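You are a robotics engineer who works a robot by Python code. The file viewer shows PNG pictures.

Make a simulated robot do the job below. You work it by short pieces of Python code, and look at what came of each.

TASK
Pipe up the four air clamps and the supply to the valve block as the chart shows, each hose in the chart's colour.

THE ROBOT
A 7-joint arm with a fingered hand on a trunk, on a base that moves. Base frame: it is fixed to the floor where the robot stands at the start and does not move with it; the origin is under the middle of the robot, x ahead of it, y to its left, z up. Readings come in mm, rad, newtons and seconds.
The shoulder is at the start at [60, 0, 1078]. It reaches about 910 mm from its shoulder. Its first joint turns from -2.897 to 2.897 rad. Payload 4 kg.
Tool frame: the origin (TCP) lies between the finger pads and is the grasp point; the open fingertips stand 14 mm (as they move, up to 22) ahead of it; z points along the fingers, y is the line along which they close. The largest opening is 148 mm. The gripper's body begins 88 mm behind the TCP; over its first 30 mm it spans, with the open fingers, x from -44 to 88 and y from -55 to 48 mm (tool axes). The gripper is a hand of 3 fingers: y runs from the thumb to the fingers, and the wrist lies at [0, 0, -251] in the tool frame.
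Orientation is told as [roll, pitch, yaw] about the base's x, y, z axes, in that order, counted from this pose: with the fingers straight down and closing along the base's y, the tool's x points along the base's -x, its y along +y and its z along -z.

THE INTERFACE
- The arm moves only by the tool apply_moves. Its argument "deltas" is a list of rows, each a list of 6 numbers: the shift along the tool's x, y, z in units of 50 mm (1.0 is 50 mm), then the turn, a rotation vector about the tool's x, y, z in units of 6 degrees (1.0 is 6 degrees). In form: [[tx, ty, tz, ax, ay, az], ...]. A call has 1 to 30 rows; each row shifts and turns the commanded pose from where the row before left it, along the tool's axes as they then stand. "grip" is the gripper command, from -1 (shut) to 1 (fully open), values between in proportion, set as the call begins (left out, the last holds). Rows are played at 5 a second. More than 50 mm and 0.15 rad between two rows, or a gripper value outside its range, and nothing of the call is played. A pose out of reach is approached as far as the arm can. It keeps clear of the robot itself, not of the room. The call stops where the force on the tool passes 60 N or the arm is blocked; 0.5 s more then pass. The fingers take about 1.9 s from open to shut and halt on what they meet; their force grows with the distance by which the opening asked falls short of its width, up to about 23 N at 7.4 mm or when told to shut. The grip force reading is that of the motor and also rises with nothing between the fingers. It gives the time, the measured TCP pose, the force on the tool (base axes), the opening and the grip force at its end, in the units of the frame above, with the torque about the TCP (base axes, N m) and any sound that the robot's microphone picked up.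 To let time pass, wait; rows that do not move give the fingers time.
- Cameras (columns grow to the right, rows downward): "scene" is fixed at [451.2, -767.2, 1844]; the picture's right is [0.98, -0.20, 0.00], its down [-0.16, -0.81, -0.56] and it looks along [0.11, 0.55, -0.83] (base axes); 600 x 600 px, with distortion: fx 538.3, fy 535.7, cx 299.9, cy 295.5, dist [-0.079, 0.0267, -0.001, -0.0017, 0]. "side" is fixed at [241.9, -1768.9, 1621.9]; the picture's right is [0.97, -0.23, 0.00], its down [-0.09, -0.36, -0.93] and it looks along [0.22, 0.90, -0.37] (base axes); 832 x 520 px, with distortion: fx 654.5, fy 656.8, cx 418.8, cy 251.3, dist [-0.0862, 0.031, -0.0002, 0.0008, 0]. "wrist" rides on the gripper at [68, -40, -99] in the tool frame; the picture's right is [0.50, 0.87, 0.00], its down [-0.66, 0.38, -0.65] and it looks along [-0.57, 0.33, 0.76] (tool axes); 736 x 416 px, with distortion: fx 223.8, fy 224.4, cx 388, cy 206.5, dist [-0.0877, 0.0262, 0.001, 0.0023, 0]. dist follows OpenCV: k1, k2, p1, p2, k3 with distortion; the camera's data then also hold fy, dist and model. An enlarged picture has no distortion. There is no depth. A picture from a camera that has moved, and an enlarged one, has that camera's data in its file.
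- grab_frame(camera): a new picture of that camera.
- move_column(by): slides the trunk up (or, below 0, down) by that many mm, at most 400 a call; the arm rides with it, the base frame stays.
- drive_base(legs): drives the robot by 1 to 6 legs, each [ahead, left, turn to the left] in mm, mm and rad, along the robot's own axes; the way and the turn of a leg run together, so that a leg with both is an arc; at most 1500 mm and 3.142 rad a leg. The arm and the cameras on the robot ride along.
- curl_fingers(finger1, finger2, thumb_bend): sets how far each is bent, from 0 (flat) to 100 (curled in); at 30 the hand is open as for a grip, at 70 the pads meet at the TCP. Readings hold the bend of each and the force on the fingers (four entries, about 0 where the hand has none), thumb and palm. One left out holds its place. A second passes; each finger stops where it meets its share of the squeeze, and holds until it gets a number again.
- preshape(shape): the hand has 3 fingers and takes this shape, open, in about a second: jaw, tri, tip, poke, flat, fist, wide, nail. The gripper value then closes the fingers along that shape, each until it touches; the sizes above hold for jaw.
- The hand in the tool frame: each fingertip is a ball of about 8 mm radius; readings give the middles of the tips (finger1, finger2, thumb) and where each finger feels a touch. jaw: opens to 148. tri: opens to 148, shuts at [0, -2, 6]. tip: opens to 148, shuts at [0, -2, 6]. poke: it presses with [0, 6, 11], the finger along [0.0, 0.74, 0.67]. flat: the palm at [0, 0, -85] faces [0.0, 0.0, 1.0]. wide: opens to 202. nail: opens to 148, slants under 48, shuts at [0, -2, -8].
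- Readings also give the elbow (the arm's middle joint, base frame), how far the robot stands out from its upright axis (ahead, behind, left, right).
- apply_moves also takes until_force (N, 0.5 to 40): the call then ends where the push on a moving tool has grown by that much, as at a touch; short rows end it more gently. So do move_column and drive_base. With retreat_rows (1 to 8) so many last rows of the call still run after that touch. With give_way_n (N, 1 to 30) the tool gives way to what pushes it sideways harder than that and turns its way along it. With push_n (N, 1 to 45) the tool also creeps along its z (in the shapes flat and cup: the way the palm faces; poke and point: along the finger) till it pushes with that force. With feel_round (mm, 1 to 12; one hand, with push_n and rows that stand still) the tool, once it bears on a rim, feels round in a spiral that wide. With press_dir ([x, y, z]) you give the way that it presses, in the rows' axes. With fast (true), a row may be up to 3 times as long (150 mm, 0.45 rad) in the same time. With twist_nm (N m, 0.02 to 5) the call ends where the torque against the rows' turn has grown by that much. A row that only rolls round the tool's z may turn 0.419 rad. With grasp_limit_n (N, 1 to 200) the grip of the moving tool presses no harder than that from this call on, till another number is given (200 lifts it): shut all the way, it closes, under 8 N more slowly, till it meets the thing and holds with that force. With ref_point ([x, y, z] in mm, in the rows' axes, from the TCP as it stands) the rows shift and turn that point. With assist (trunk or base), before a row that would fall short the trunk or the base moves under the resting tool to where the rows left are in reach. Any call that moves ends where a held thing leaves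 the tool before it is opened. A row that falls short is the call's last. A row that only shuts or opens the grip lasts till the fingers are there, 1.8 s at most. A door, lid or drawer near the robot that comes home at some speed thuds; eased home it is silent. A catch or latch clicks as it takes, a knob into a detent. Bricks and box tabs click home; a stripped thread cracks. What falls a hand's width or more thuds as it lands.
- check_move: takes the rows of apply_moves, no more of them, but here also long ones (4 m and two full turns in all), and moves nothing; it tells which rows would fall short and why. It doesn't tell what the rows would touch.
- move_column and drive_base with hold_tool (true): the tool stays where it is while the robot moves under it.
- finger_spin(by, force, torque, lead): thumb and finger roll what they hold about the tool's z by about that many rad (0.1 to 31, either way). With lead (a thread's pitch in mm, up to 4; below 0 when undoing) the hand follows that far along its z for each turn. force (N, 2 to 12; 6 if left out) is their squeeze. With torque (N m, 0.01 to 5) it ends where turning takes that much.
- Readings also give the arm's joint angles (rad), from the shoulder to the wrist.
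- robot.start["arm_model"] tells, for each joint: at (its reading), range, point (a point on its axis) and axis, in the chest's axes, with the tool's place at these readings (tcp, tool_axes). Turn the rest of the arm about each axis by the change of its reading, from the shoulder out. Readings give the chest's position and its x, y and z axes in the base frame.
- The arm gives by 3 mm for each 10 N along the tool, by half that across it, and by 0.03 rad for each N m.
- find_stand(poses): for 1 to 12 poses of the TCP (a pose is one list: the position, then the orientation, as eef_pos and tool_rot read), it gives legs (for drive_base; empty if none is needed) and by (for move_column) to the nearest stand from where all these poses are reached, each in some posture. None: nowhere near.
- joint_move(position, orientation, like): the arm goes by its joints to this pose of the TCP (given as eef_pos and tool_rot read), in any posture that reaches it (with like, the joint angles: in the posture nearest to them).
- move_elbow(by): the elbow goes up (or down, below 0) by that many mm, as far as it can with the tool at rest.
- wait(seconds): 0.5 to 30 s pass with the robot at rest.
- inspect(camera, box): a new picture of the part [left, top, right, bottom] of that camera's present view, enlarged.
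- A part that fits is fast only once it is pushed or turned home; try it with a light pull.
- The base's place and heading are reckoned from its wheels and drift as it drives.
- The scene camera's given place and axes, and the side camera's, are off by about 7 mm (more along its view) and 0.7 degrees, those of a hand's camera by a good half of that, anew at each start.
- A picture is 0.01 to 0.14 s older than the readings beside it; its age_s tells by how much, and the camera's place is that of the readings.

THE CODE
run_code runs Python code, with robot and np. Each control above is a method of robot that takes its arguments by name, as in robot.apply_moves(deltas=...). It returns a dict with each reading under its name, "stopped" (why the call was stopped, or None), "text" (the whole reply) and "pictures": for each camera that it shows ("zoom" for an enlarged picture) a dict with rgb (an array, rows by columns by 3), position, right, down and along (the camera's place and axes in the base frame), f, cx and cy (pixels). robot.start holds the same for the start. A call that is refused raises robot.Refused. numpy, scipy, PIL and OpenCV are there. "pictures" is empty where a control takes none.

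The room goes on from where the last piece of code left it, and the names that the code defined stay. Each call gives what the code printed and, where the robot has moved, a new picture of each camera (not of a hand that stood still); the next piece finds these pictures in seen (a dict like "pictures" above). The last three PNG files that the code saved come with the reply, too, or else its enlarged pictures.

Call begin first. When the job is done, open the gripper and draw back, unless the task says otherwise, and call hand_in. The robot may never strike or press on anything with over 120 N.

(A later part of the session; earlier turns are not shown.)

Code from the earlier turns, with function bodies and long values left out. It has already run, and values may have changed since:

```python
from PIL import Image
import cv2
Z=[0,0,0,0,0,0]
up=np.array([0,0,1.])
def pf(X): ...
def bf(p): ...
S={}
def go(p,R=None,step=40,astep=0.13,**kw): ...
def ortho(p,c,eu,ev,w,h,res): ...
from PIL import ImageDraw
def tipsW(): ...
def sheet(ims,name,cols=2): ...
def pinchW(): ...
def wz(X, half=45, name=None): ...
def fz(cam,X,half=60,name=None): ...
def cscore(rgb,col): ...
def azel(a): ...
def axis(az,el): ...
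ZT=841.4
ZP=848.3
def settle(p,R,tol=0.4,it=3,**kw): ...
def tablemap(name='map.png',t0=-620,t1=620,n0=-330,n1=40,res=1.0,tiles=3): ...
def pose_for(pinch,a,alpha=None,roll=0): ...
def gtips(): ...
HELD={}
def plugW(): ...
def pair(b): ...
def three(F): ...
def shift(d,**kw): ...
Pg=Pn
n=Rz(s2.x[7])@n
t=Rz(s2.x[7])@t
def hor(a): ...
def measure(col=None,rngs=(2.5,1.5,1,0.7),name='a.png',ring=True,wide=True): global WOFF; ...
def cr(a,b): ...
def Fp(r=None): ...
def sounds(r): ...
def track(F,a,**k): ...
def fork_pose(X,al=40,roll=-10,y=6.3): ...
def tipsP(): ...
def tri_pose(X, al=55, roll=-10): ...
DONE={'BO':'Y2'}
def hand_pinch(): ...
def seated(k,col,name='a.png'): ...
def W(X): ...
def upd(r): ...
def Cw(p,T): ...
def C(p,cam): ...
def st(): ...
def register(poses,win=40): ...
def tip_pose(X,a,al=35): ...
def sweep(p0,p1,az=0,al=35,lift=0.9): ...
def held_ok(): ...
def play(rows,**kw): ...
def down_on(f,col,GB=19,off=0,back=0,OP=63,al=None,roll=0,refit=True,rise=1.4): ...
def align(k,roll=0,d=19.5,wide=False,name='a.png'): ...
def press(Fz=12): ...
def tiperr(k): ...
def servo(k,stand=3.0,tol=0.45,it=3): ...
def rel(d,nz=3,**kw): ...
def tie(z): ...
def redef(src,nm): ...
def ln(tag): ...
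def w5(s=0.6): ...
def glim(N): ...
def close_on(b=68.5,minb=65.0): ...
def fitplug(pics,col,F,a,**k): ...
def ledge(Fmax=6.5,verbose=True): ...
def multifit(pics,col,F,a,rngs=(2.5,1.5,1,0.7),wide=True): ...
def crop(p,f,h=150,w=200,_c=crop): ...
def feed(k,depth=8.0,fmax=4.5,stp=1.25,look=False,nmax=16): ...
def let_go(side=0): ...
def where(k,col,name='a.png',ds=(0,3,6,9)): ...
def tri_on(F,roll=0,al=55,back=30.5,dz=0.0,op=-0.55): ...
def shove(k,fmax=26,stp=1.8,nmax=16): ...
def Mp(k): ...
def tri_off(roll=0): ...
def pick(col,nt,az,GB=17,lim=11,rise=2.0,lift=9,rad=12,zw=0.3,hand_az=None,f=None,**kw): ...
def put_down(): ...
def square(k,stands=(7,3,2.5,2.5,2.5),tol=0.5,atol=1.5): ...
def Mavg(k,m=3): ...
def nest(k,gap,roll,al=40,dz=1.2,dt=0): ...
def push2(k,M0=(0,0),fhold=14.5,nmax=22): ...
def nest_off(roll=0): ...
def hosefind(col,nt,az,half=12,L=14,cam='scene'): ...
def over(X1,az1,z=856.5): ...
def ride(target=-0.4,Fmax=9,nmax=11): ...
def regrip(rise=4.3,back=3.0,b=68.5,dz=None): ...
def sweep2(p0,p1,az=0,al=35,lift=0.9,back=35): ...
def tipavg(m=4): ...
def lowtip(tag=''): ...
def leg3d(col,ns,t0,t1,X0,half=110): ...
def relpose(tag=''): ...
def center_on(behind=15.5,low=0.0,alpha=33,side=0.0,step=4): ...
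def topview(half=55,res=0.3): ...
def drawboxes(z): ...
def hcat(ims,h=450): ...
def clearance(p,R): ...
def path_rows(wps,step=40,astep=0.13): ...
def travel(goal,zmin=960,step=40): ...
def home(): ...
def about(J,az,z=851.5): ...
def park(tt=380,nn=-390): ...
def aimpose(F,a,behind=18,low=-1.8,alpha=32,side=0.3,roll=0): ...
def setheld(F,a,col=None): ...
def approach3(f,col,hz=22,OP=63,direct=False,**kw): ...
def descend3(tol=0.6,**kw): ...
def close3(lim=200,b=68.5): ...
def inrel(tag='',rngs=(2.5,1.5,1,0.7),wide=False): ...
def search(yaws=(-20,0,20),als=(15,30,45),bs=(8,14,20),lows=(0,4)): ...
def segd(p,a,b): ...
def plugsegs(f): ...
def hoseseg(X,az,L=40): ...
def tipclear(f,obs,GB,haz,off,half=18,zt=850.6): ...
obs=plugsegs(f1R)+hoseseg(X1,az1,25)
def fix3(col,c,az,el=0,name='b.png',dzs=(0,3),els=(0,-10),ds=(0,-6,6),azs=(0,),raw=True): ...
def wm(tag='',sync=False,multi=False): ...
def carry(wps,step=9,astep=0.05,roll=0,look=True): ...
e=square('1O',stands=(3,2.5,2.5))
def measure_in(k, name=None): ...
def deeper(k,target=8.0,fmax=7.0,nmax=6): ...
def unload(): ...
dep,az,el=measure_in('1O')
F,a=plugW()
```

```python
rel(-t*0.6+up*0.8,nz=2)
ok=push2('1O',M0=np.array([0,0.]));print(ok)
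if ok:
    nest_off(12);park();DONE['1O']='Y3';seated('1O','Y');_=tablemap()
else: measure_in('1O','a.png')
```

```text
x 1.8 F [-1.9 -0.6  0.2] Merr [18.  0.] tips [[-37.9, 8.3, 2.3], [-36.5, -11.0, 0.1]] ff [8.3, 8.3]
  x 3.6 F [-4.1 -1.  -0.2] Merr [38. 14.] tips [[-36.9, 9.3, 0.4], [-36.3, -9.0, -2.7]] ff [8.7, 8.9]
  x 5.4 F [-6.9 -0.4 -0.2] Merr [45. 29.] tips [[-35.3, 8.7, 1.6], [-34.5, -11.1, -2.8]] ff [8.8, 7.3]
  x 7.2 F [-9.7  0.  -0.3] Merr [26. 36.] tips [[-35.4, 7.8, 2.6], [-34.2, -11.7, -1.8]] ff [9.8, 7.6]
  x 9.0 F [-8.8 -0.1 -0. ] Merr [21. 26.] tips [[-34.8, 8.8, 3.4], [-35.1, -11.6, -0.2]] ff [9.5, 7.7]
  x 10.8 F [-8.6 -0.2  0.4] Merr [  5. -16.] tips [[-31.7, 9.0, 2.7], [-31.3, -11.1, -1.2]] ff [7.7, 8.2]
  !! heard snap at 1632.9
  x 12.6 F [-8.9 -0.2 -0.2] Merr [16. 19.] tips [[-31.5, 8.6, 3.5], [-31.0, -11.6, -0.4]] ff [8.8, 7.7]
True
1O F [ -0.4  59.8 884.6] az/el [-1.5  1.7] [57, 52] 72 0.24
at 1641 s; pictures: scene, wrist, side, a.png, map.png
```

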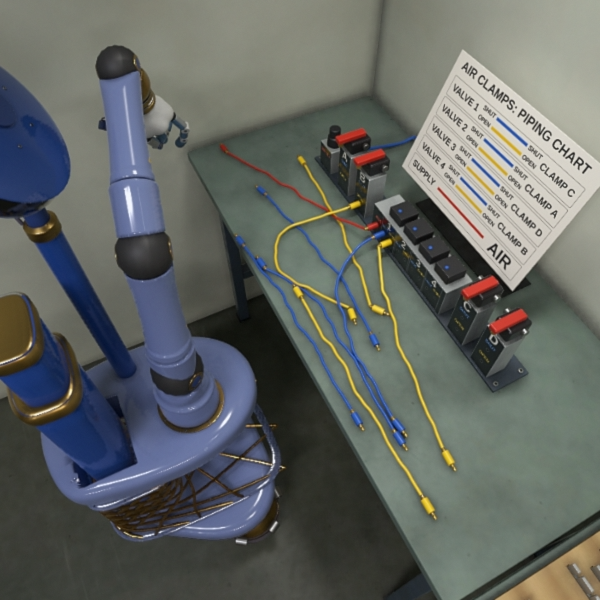

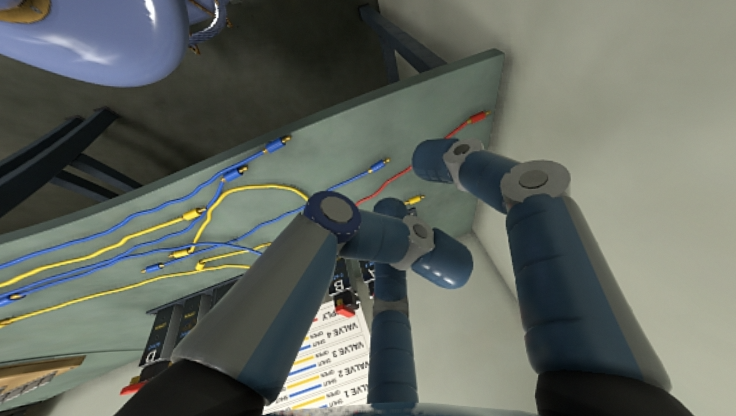

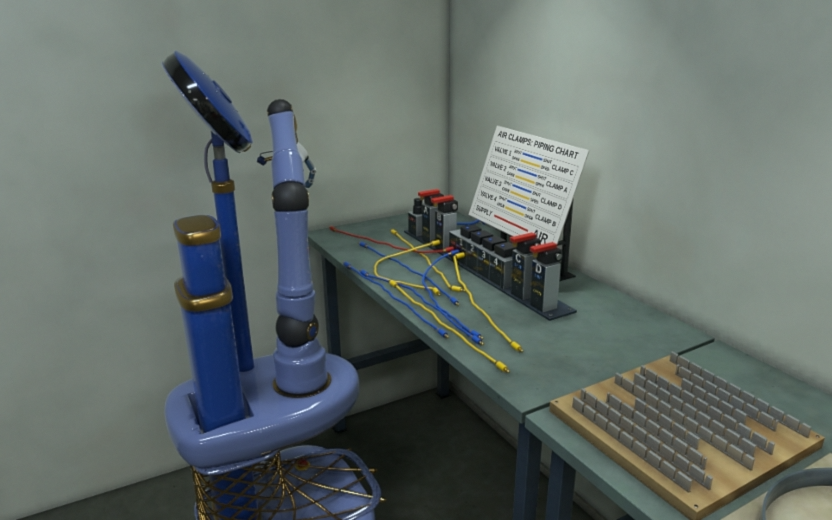

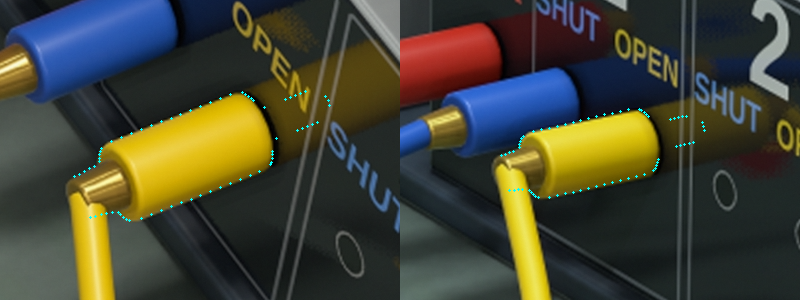

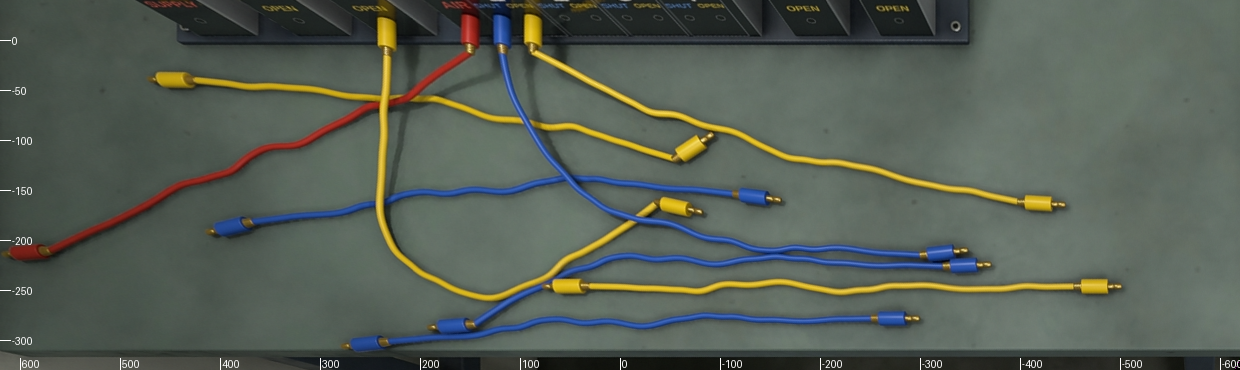

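```python
def hose_pinch(f,col,d=12,haz=None,al=12,OP=65,lim=16,rise=0.9,off=0):
    a=hor(f['a']);J=f['F']-35*f['a'];ah=a if haz is None else axis(np.radians(haz),0);X=(J-d*ah)*[1,1,0]+up*(ZP+2.5);s_=np.cross(up,ah)
    glim(lim);pair(OP);X0=X-3*ah+off*s_
    travel(pose_for(X0+up*20,ah,al));settle(*pose_for(X0+up*8,ah,al),tol=0.7,it=2)
    r=upd(robot.apply_moves(deltas=path_rows([(S['p']-up*15,None)],step=1.0),until_force=2.0));w5(0.5)
    print('down',pf(tipsW()[:2]).round(1).tolist(),Fp().round(1),(r['stopped'] or 'NO TOUCH')[:20]);shift(up*rise)
    if off: shift(-off*s_,step=3)
    r=pair(72);g=gtips();print('bend',r['bend'][:2],'ff',r['finger forces'][:2],'gap %.1f'%np.linalg.norm(g[0]-g[1]),Fp().round(1));return J
f=fix3('B',[-157,-132,848],-95,dzs=(0,),els=(0,))
J=hose_pinch(f,'B');ims=[wz(pinchW(),45)['rgb']]
rel(up*20,step=4,nz=1);print(S['r']['finger forces'][:2]);ims.append(fz('side',J+up*15,50)['rgb']);Image.fromarray(hcat(ims,400)).save('a.png')
```

```text
fix3 F [-159.  -148.9  847.5] az/el [-97.5  -0.2] [69, 55] 114 0.15
   centre [-157.3 -136.   847.5]
down [[-139.1, -104.4, 852.1], [-168.0, -100.0, 851.4]] [ 0.  -0.1  1.4] stopped in row 11: t
bend [71.0, 71.0] ff [0.1, 0.1] gap 13.3 [ 0.1 -0.2  0.4]
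[0.0, 0.0]
at 1656 s; pictures: scene, wrist, side, b.png, a.png
```

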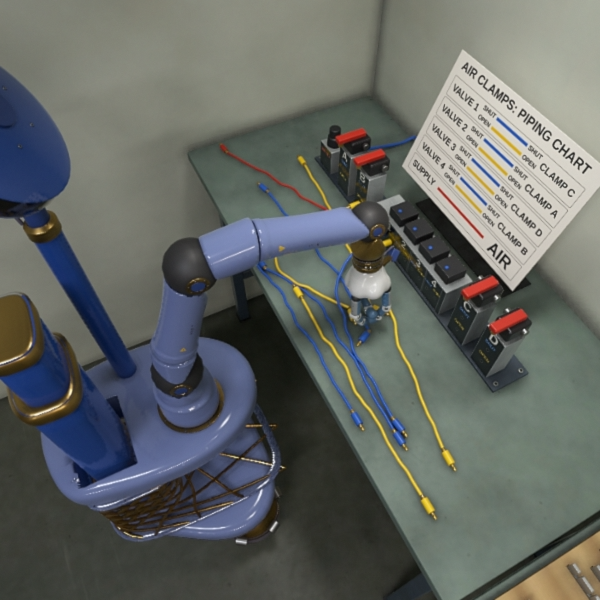

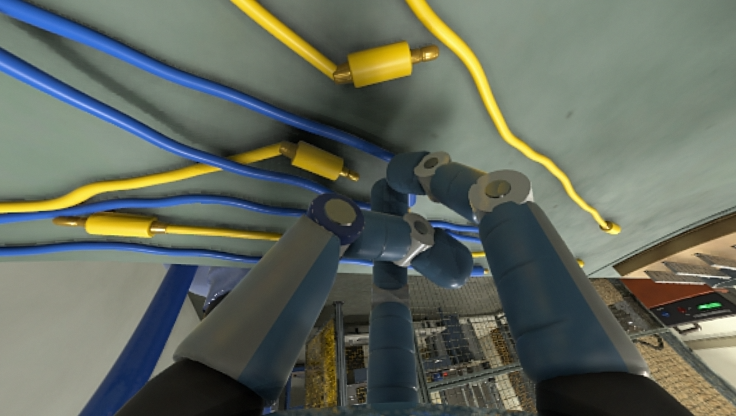

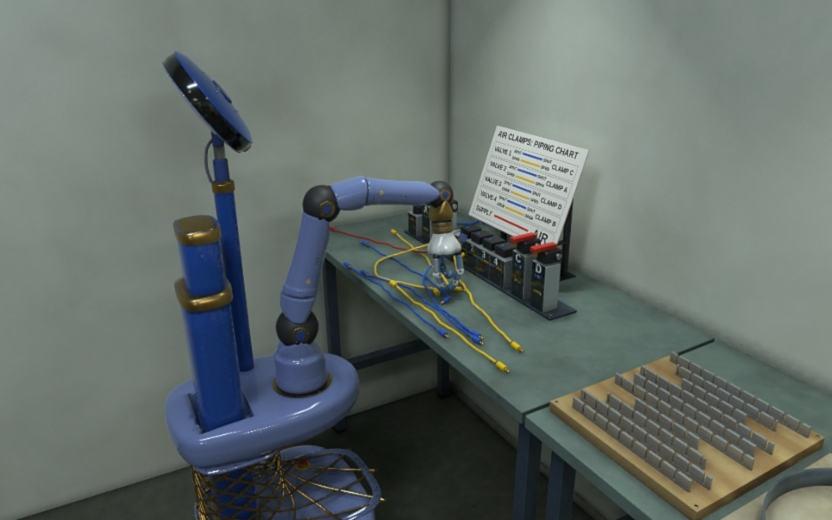

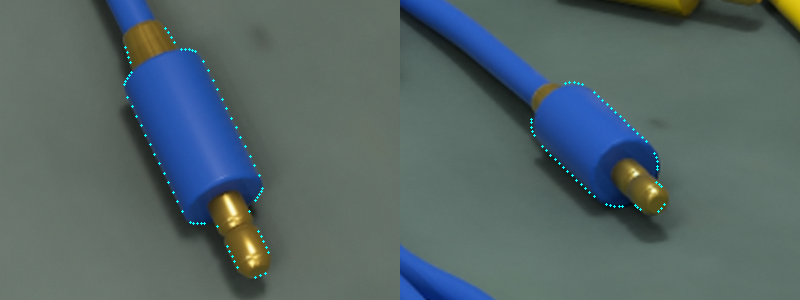

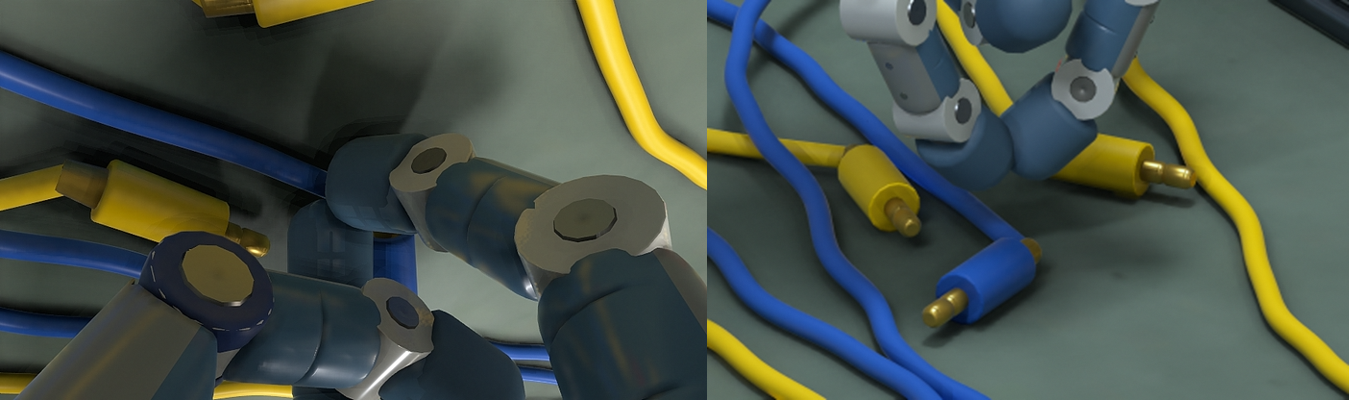

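```python
rel(up*30,step=12,nz=0);park();f=fix3('B',[-172,-120,848],-165,dzs=(0,),els=(0,))
az0=np.degrees(azel(f['a'])[0]);c=pf(f['F']-13*f['a']);print(az0,c)
def testpath(P_):
    try: tx=robot.check_move(deltas=path_rows(P_,step=150,astep=0.4))['text']
    except Exception as e: tx=str(e)
    print(tx[:260]);return 'every row' in tx
A=lambda d:axis(np.radians(d),0)
testpath([pose_for(bf([c[0],c[1],960]),A(-50)),pose_for(bf([c[0],c[1],960]),A(az0)),pose_for(bf([c[0],c[1],851]),A(az0)),pose_for(bf([-160,-90,930]),A(az0)),pose_for(bf([-150,-60,930]),A(-80)),pose_for(bf([-120,-20,930]),A(0)),pose_for(bf([-30,30,884]),A(0),35,12)])
```

```text
fix3 F [-184.  -125.1  847. ] az/el [-153.5    0.1] [67, 51] 112 0.07
   centre [-172.4 -119.3  847. ]
-153.47181385928081 [-172.39107948 -119.28141525  847.01047437]
would fall short: row 10, 11, 12, 13 (row 10: joint 6 at its end (1 is at the shoulder); short by 2.0 mm and 0.227 rad; another posture of the arm reaches the last pose; with assist the robot looks for a place from which the rows are in reach)
fingertips at th
at 1662 s; pictures: scene, wrist, side, b.png
```

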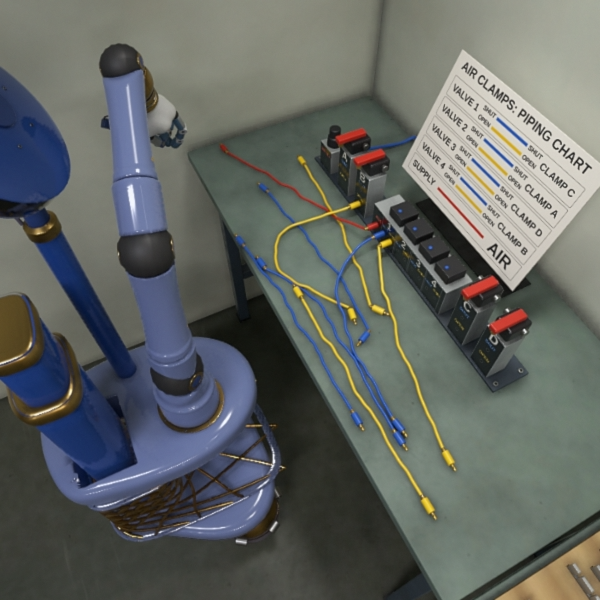

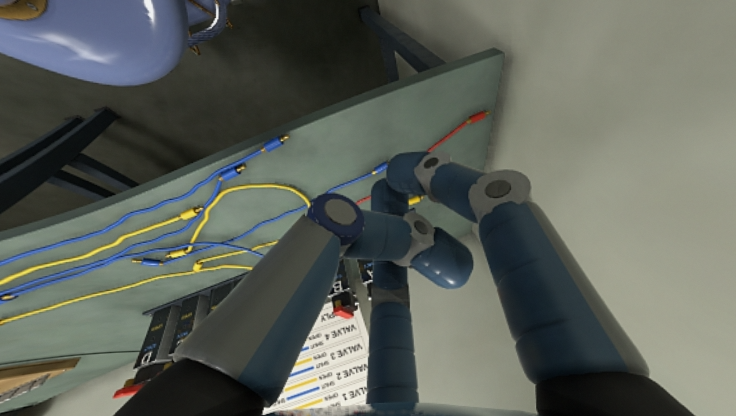

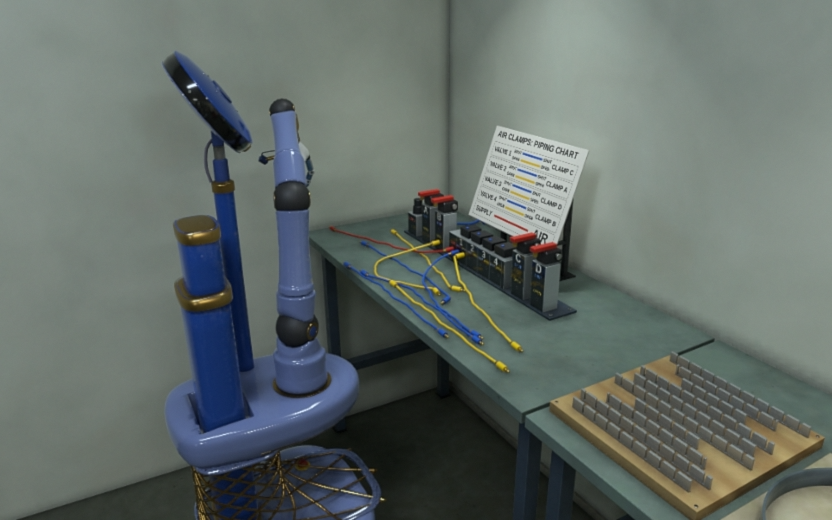

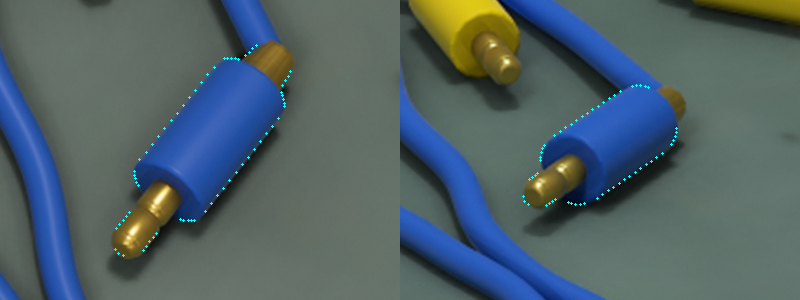

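```python
def nudge(J,haz,d=14,move=(-18,0),al=12,look=True,press=1.5):
    ah=A(haz);X=(J-d*ah)*[1,1,0]+up*(ZT+12);glim(200);pair(70);ims=[]
    travel(tip_pose(X+up*25,ah,al));settle(*tip_pose(X+up*10,ah,al),tol=0.7,it=2)
    r=upd(robot.apply_moves(deltas=path_rows([(S['p']-up*15,None)],step=1.0),until_force=press));w5(0.5)
    print('down',pf(tipsW()[:2]).round(1).tolist(),Fp().round(1),(r['stopped'] or 'NO TOUCH')[:20])
    if look: ims.append(fz('side',J+up*5,45)['rgb'])
    for i in range(2):
        rel((move[0]*n+move[1]*t)/2,step=2,nz=1)
        if look: ims.append(fz('side',J+up*5,45)['rgb'])
    rel(up*8,step=1.5,nz=0);rel(up*25,step=10,nz=1)
    if look: ims.append(fz('side',J+up*5,45)['rgb']);Image.fromarray(np.vstack([hcat(ims[:2],330),hcat(ims[2:],330)])).save('a.png')
J=f['F']-35*f['a'];print(pf(J));X1,az1=hosefind('B',(pf(J)[0]+1,pf(J)[1]+22),-95,half=9,L=10)
J=X1+A(az1)*((J-X1)@A(az1))
nudge(J,az1)
```

```text
[-152.70739948 -109.45540116  846.96369333]
hose at [-151.7  -87.5  844.2] az -96.6 10 res 0.06
down [[-146.4, -95.0, 854.0], [-159.5, -94.6, 853.7]] [ 0.1 -0.   1.4] stopped in row 13: t
at 1681 s; pictures: scene, wrist, side, a.png
```

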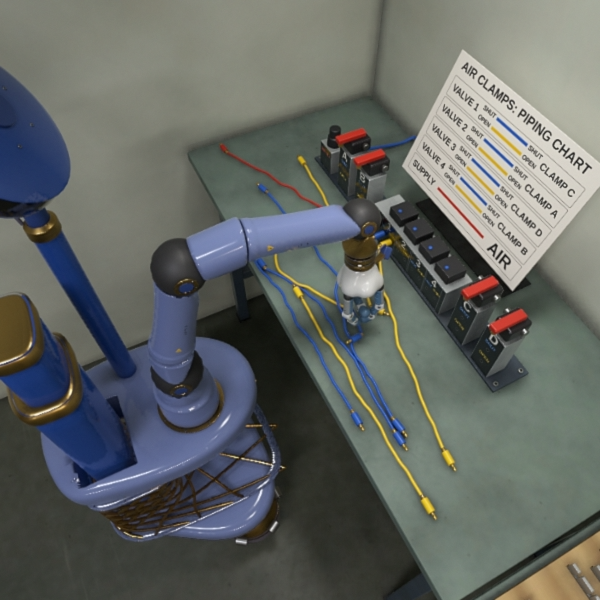

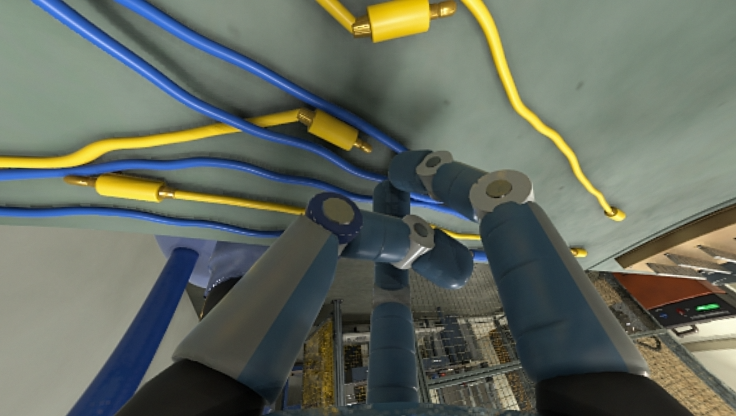

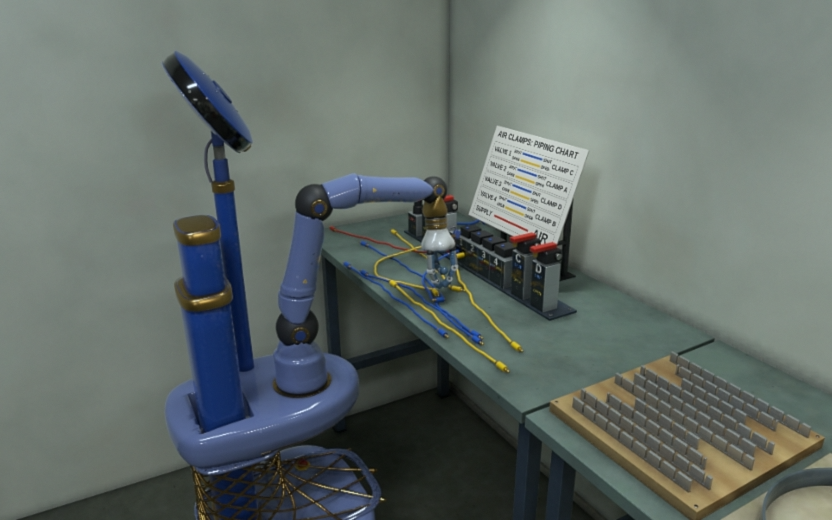

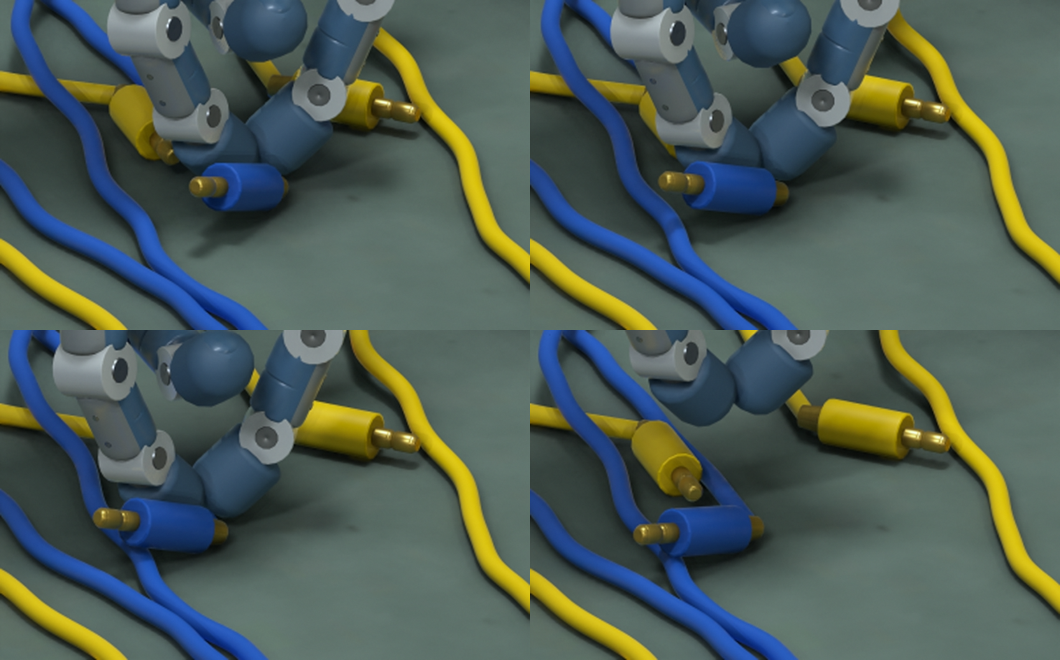

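```python
park();f=fix3('B',[-190,-112,851],-178,dzs=(0,),els=(8,16));J=pf(f['F']-35*f['a']);az0=np.degrees(azel(f['a'])[0]);az0-=360*(az0>0);print(J,az0)
def arc(J,a0,a1,z0=851.5,z1=851.5,azl=None,R=33,haz=-90,al=12,step=12):
    pair(70);angs=np.linspace(a0,a1,2+int(abs(a1-a0)/20));P_=[]
    for q in angs:
        zz=z0 if azl is None or (q-azl)*np.sign(a1-a0)<0 else z1
        P_.append(tip_pose(bf([J[0]+R*np.cos(np.radians(q)),J[1]+R*np.sin(np.radians(q)),zz]),A(haz),al))
    travel((P_[0][0]+up*22,P_[0][1]));r=go(*P_[0],step=4,until_force=2.5);print('start',tipsP().round(1),r['stopped'] or '')
    r=play(path_rows(P_[1:],step=step)+[Z]);print('end',tipsP().round(1),r['stopped'] or '');rel(up*30,step=10,nz=0)
arc(J,az0-36,-58,z0=859,z1=852.5,azl=-135)
park();Image.fromarray(fz('scene',bf([J[0],J[1],848]),75)['rgb']).save('a.png')
```

```text
fix3 F [-203.1 -116.9  853.5] az/el [-168.7   14.8] [55, 51] 96 0.07
   centre [-190.8 -114.5  850.2]
[-169.93910697 -110.27689925  844.57844864] -168.65291981101055
start [-199.9  -96.5  860. ] 
end [-152.  -138.8  851.8]
at 1702 s; pictures: scene, wrist, side, b.png, a.png
```

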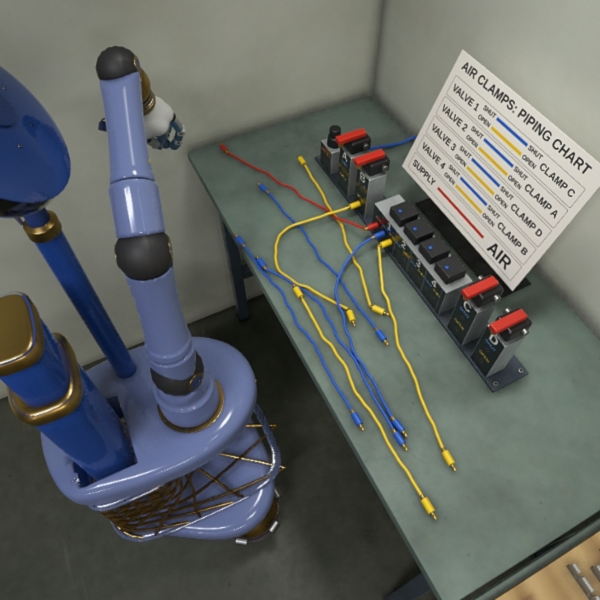

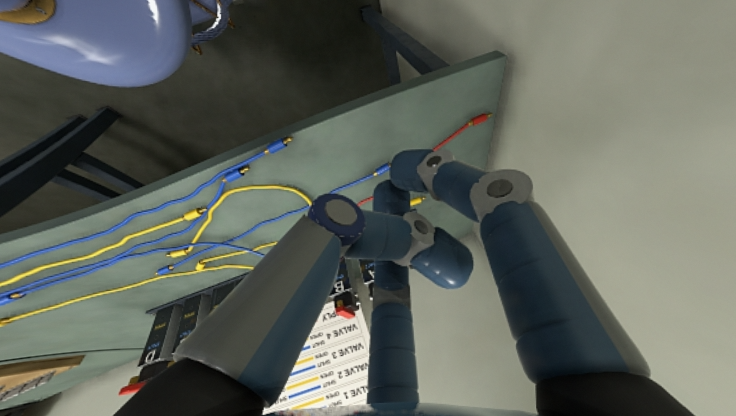

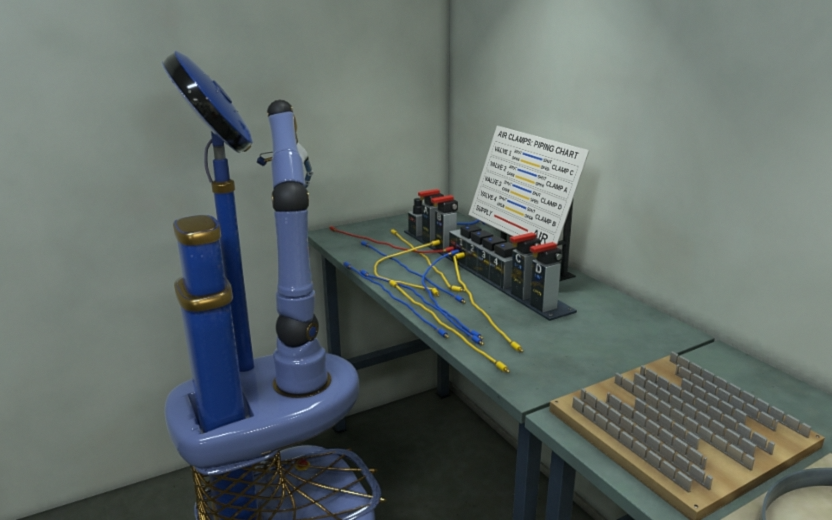

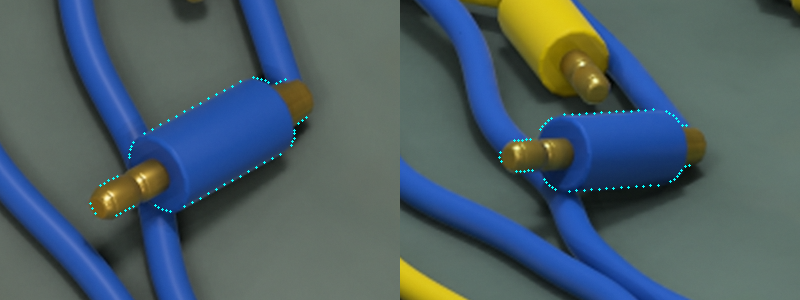

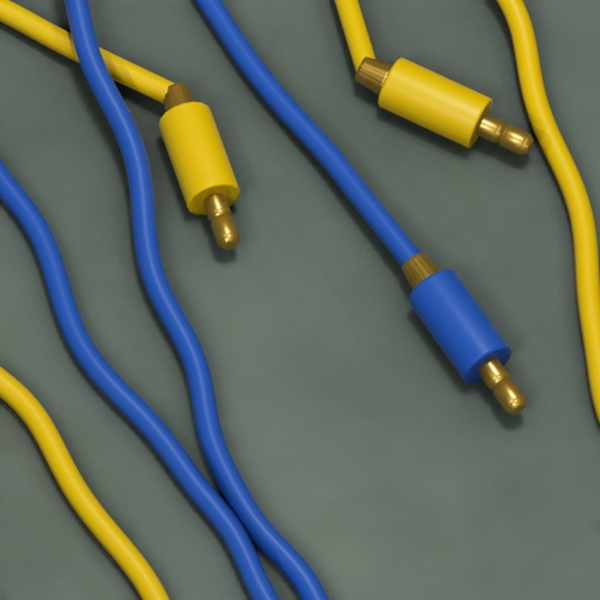

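```python
f=fix3('B',[-133,-135,848],-84,dzs=(0,),els=(0,),name=None);J=f['F']-35*f['a'];az1=np.degrees(azel(f['a'])[0])
Image.fromarray(hcat([fz('scene',bf([-160,-400,848]),45)['rgb'],fz('scene',bf([-185,375,848]),45)['rgb'],fz('scene',bf([-210,570,848]),45)['rgb'],fz('scene',bf([-40,435,848]),45)['rgb']],330)).save('b.png')
nudge(J,az1,d=12,move=(-16,0))
```

```text
fix3 F [-137.9 -145.4  847.6] az/el [-88.5   0.2] [71, 59] 121 0.12
   centre [-138.2 -132.4  847.6]
down [[-133.1, -98.1, 852.7], [-147.1, -98.2, 852.9]] [0.1 0.3 0.2] stopped in row 15: t
at 1721 s; pictures: scene, wrist, side, b.png, a.png
```

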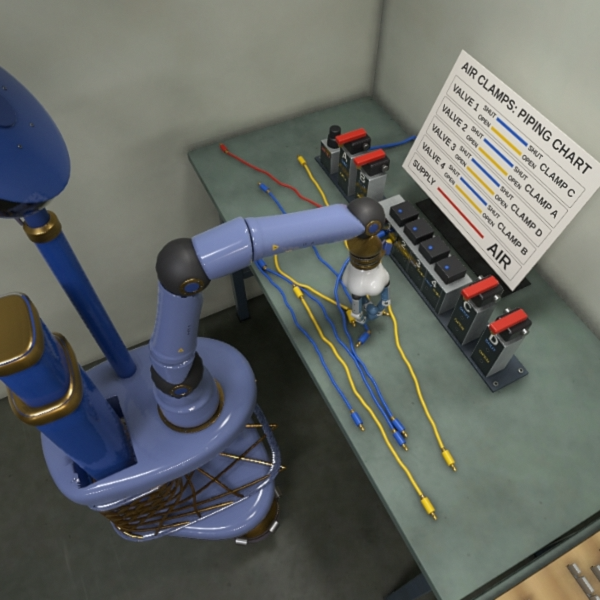

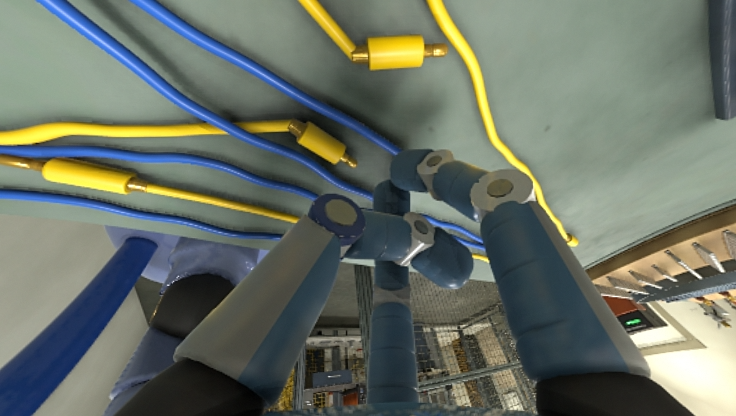

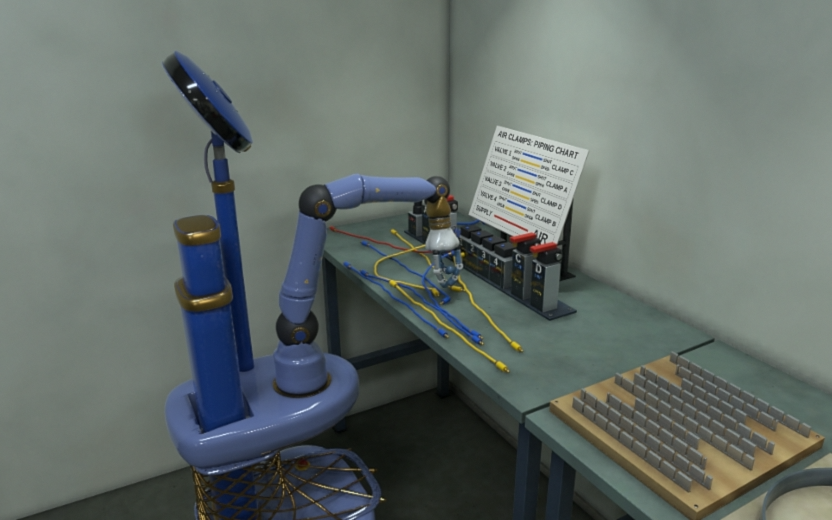

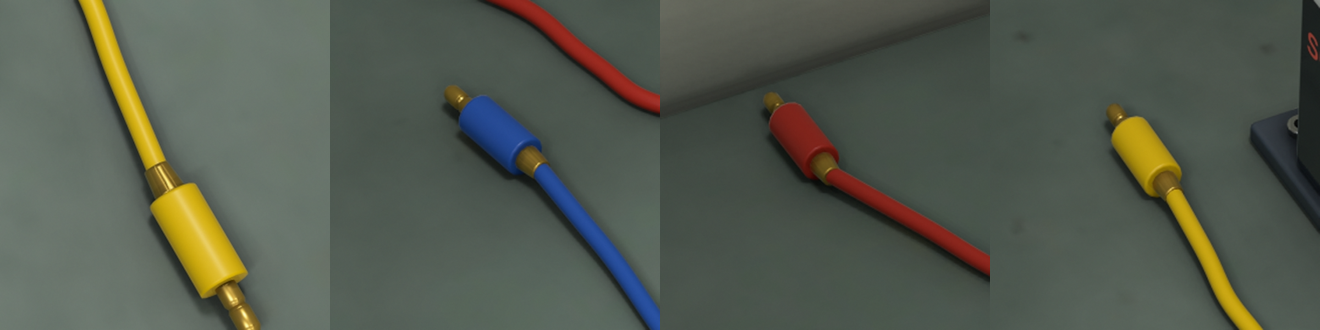

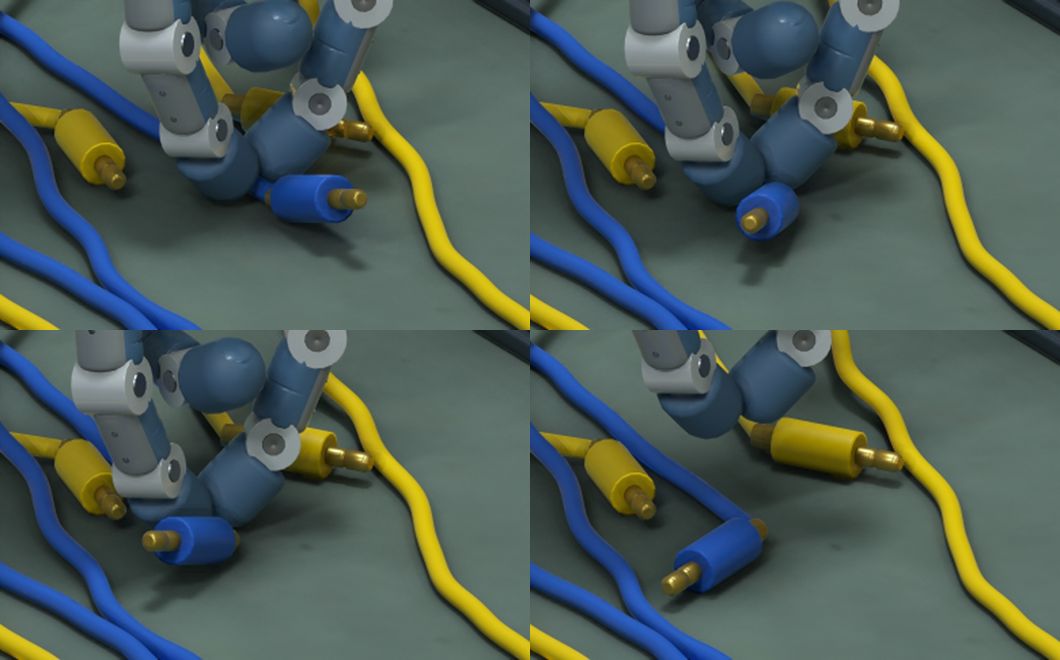

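```python
park();f=fix3('B',[-172,-120,848],-155,dzs=(0,),els=(0,),name=None);J=f['F']-35*f['a'];X1,az1=hosefind('B',(pf(J)[0]+1,pf(J)[1]+22),-95,half=9,L=10)
J=X1+A(az1)*((J-X1)@A(az1));nudge(J,az1,d=13,move=(27,0))
park();Image.fromarray(fz('scene',J+20*n,75)['rgb']).save('b.png')
```

```text
fix3 F [-186.1 -126.5  847. ] az/el [-154.6    0.1] [67, 51] 111 0.08
   centre [-174.3 -121.   847. ]
hose at [-154.1  -89.5  844.2] az -95.0 10 res 0.00
down [[-148.2, -97.8, 850.4], [-161.9, -97.6, 850.7]] [-0.1 -0.   1. ] stopped in row 15: t
at 1750 s; pictures: scene, wrist, side, a.png, b.png
```

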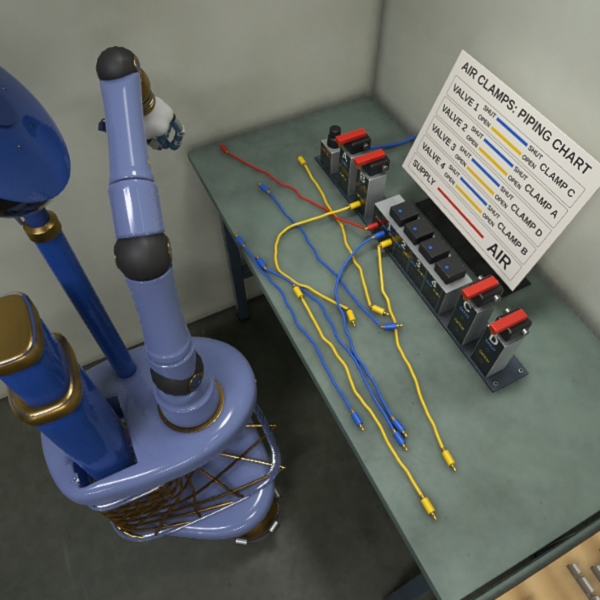

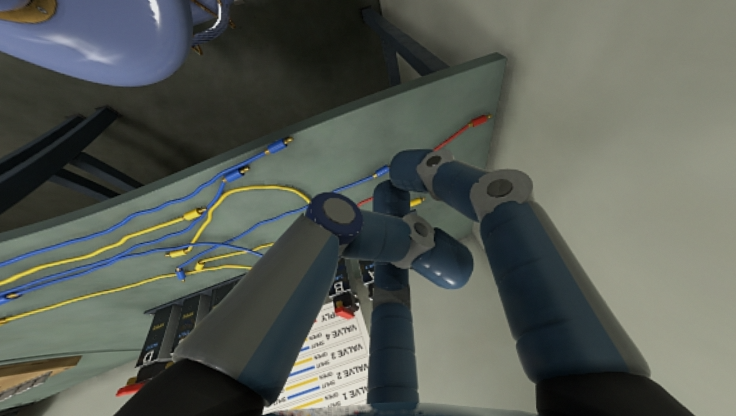

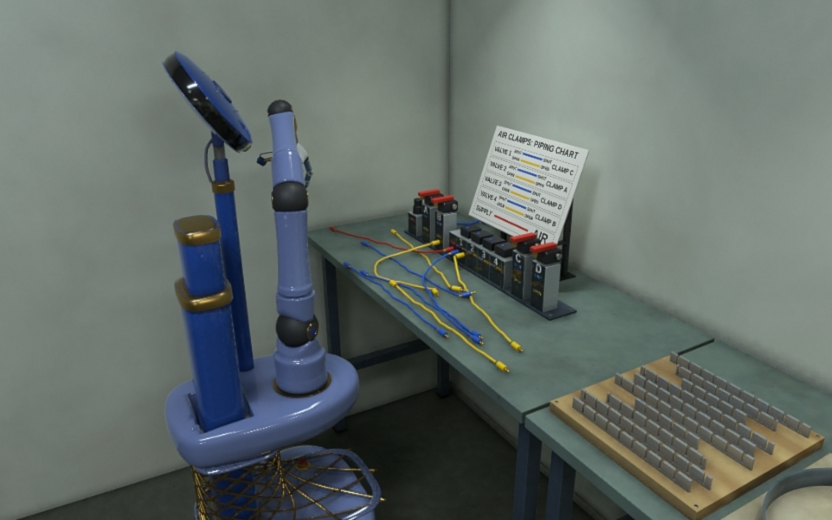

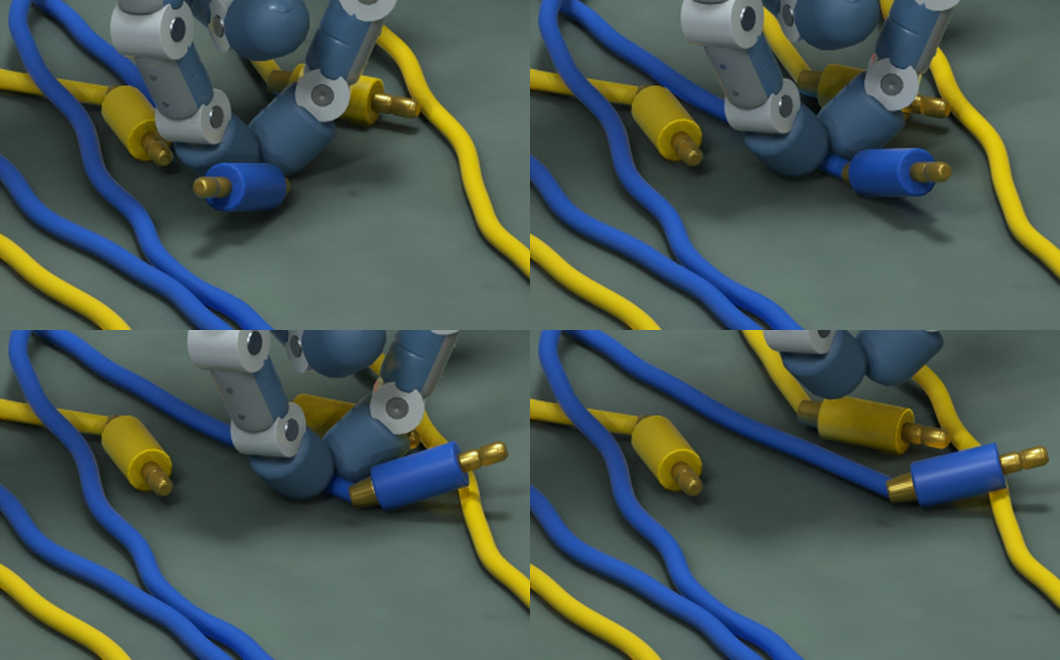

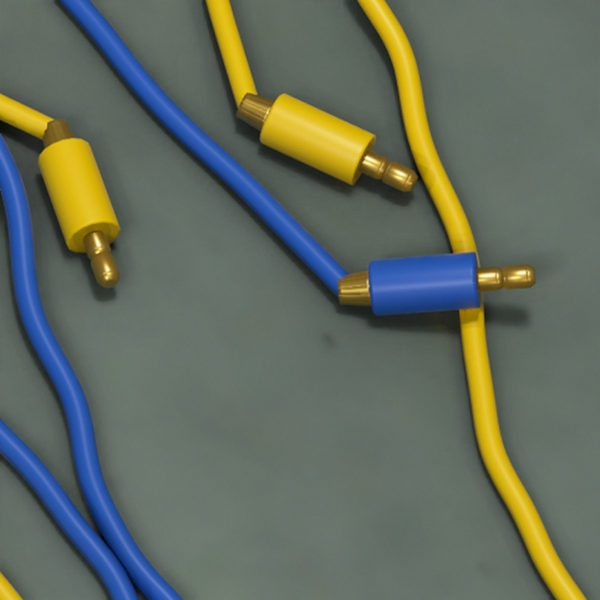

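```python
f=fix3('B',[-112,-121,850],-20,dzs=(0,),els=(10,15));f1R=fix3('Y',[-110,-72,848],-57,name=None,dzs=(0,),els=(0,))
X1,az1=hosefind('Y',(-96,-103),-105,half=8,L=7);X2,az2=hosefind('Y',(-108,-142),-110,half=8,L=8)
obs=plugsegs(f1R)+hoseseg(X1,az1,14)+hoseseg(X2,az2,14);az0=np.degrees(azel(f['a'])[0])
for GB in (13,15,17,19):
    print(GB,'axis z %.1f'%(f['F']-GB*f['a'])[2],[(dh,tipclear(f,obs,GB,az0+dh,-1,half=16.5).tolist()) for dh in (-8,0,8)])
```

```text
fix3 F [ -98.4 -129.1  853.7] az/el [-30.7  15. ] [75, 74] 145 0.06
   centre [-109.2 -122.7  850.4]
fix3 F [-102.1  -83.7  847.7] az/el [-56.7   0.2] [74, 64] 123 0.12
   centre [-109.3  -72.8  847.6]
Traceback (most recent call last):
  File "code205", line 2, in <module>
    X1,az1=hosefind('Y',(-96,-103),-105,half=8,L=7);X2,az2=hosefind('Y',(-108,-142),-110,half=8,L=8)
           ~~~~~~~~^^^^^^^^^^^^^^^^^^^^^^^^^^^^^^^^
IndexError: too many indices for array: array is 1-dimensional, but 2 were indexed
at 1750 s; pictures: b.png
```

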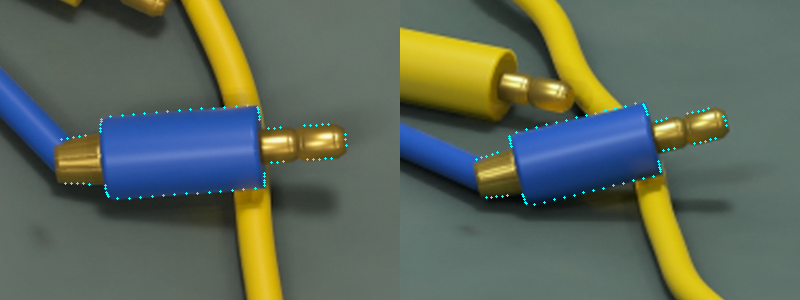

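```python
def freemap(f,half=45,res=0.25):
    c=f['F']-13*f['a'];z=fz('scene',c,half*1.35);c0=c*[1,1,0]+up*(ZT+3.5);im,X=ortho(z,c0,-t,-n,2*half,2*half,res)
    m=np.zeros(im.shape[:2],bool)
    for col in 'RYB': m|=cscore(im,col)>0.3
    m|=cscore(im,'N')>0.35;m[(im==[255,0,255]).all(2)]=False
    def px(P): return np.array([-(P-c0)@t/res+im.shape[1]/2,-(P-c0)@n/res+im.shape[0]/2])
    def onplane(P): v=P-z['position'];return z['position']+v*(c0[2]-z['position'][2])/v[2]
    own=np.zeros(m.shape,np.uint8)
    for s0,s1,r in ((-26,0,9.0),(0,14,4.8),(-35,-26,6.3)):
        for s in np.linspace(s0,s1,14): cv2.circle(own,tuple(px(onplane(f['F']+s*f['a'])).round().astype(int).tolist()),int(r/res),1,-1)
    m=cv2.morphologyEx((m&(own==0)).astype(np.uint8),cv2.MORPH_OPEN,np.ones((5,5)));D=cv2.distanceTransform(1-m,cv2.DIST_L2,5)*res
    return dict(im=im,D=D,px=px,res=res)
def tipspots(f,GB,dh,off,half):
    c=f['F']-GB*f['a'];a=A(np.degrees(azel(f['a'])[0])+dh);s_=np.cross(up,a)
    return [[c+off*s_+sg*half*s_+(half-14)*0.5*a,c+sg*14*s_,c+sg*13*s_-2*a] for sg in (1,-1)]
def room(fm,f,GB,dh=0,off=0,half=16.5):
    return [round(min(float(fm['D'][int(q[1]),int(q[0])]) for q in map(fm['px'],P))-6.7,1) for P in tipspots(f,GB,dh,off,half)]
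def showroom(fm,f,GB,dh=0,off=0,half=16.5,name='b.png'):
    im=Image.fromarray(fm['im']);d=ImageDraw.Draw(im);r=8.5/fm['res']
    for P in tipspots(f,GB,dh,off,half):
        for q in map(fm['px'],P[:2]): d.ellipse([q[0]-r,q[1]-r,q[0]+r,q[1]+r],outline=(255,255,255))
    im.save(name)
fm=freemap(f)
for GB in (11,13,15,17,19):
    print(GB,'axis z %.1f'%(f['F']-GB*f['a'])[2],[(dh,room(fm,f,GB,dh,-0.7)) for dh in (-8,0,8,16)])
showroom(fm,f,15,0,-0.7)
```

```text
11 axis z 850.9 [(-8, [-4.9, 2.1]), (0, [-2.9, -0.2]), (8, [-0.5, -2.6]), (16, [1.5, -5.1])]
13 axis z 850.4 [(-8, [-2.9, 4.1]), (0, [-0.9, 1.5]), (8, [1.4, -0.9]), (16, [3.5, -3.1])]
15 axis z 849.8 [(-8, [-1.0, 5.9]), (0, [1.1, 3.5]), (8, [3.1, 1.1]), (16, [5.3, -1.1])]
17 axis z 849.3 [(-8, [0.8, 7.8]), (0, [2.8, 5.5]), (8, [5.1, 3.1]), (16, [5.2, 0.7])]
19 axis z 848.8 [(-8, [2.8, 9.7]), (0, [4.8, 7.3]), (8, [5.1, 4.8]), (16, [3.3, 2.6])]
at 1750 s; pictures: b.png
```

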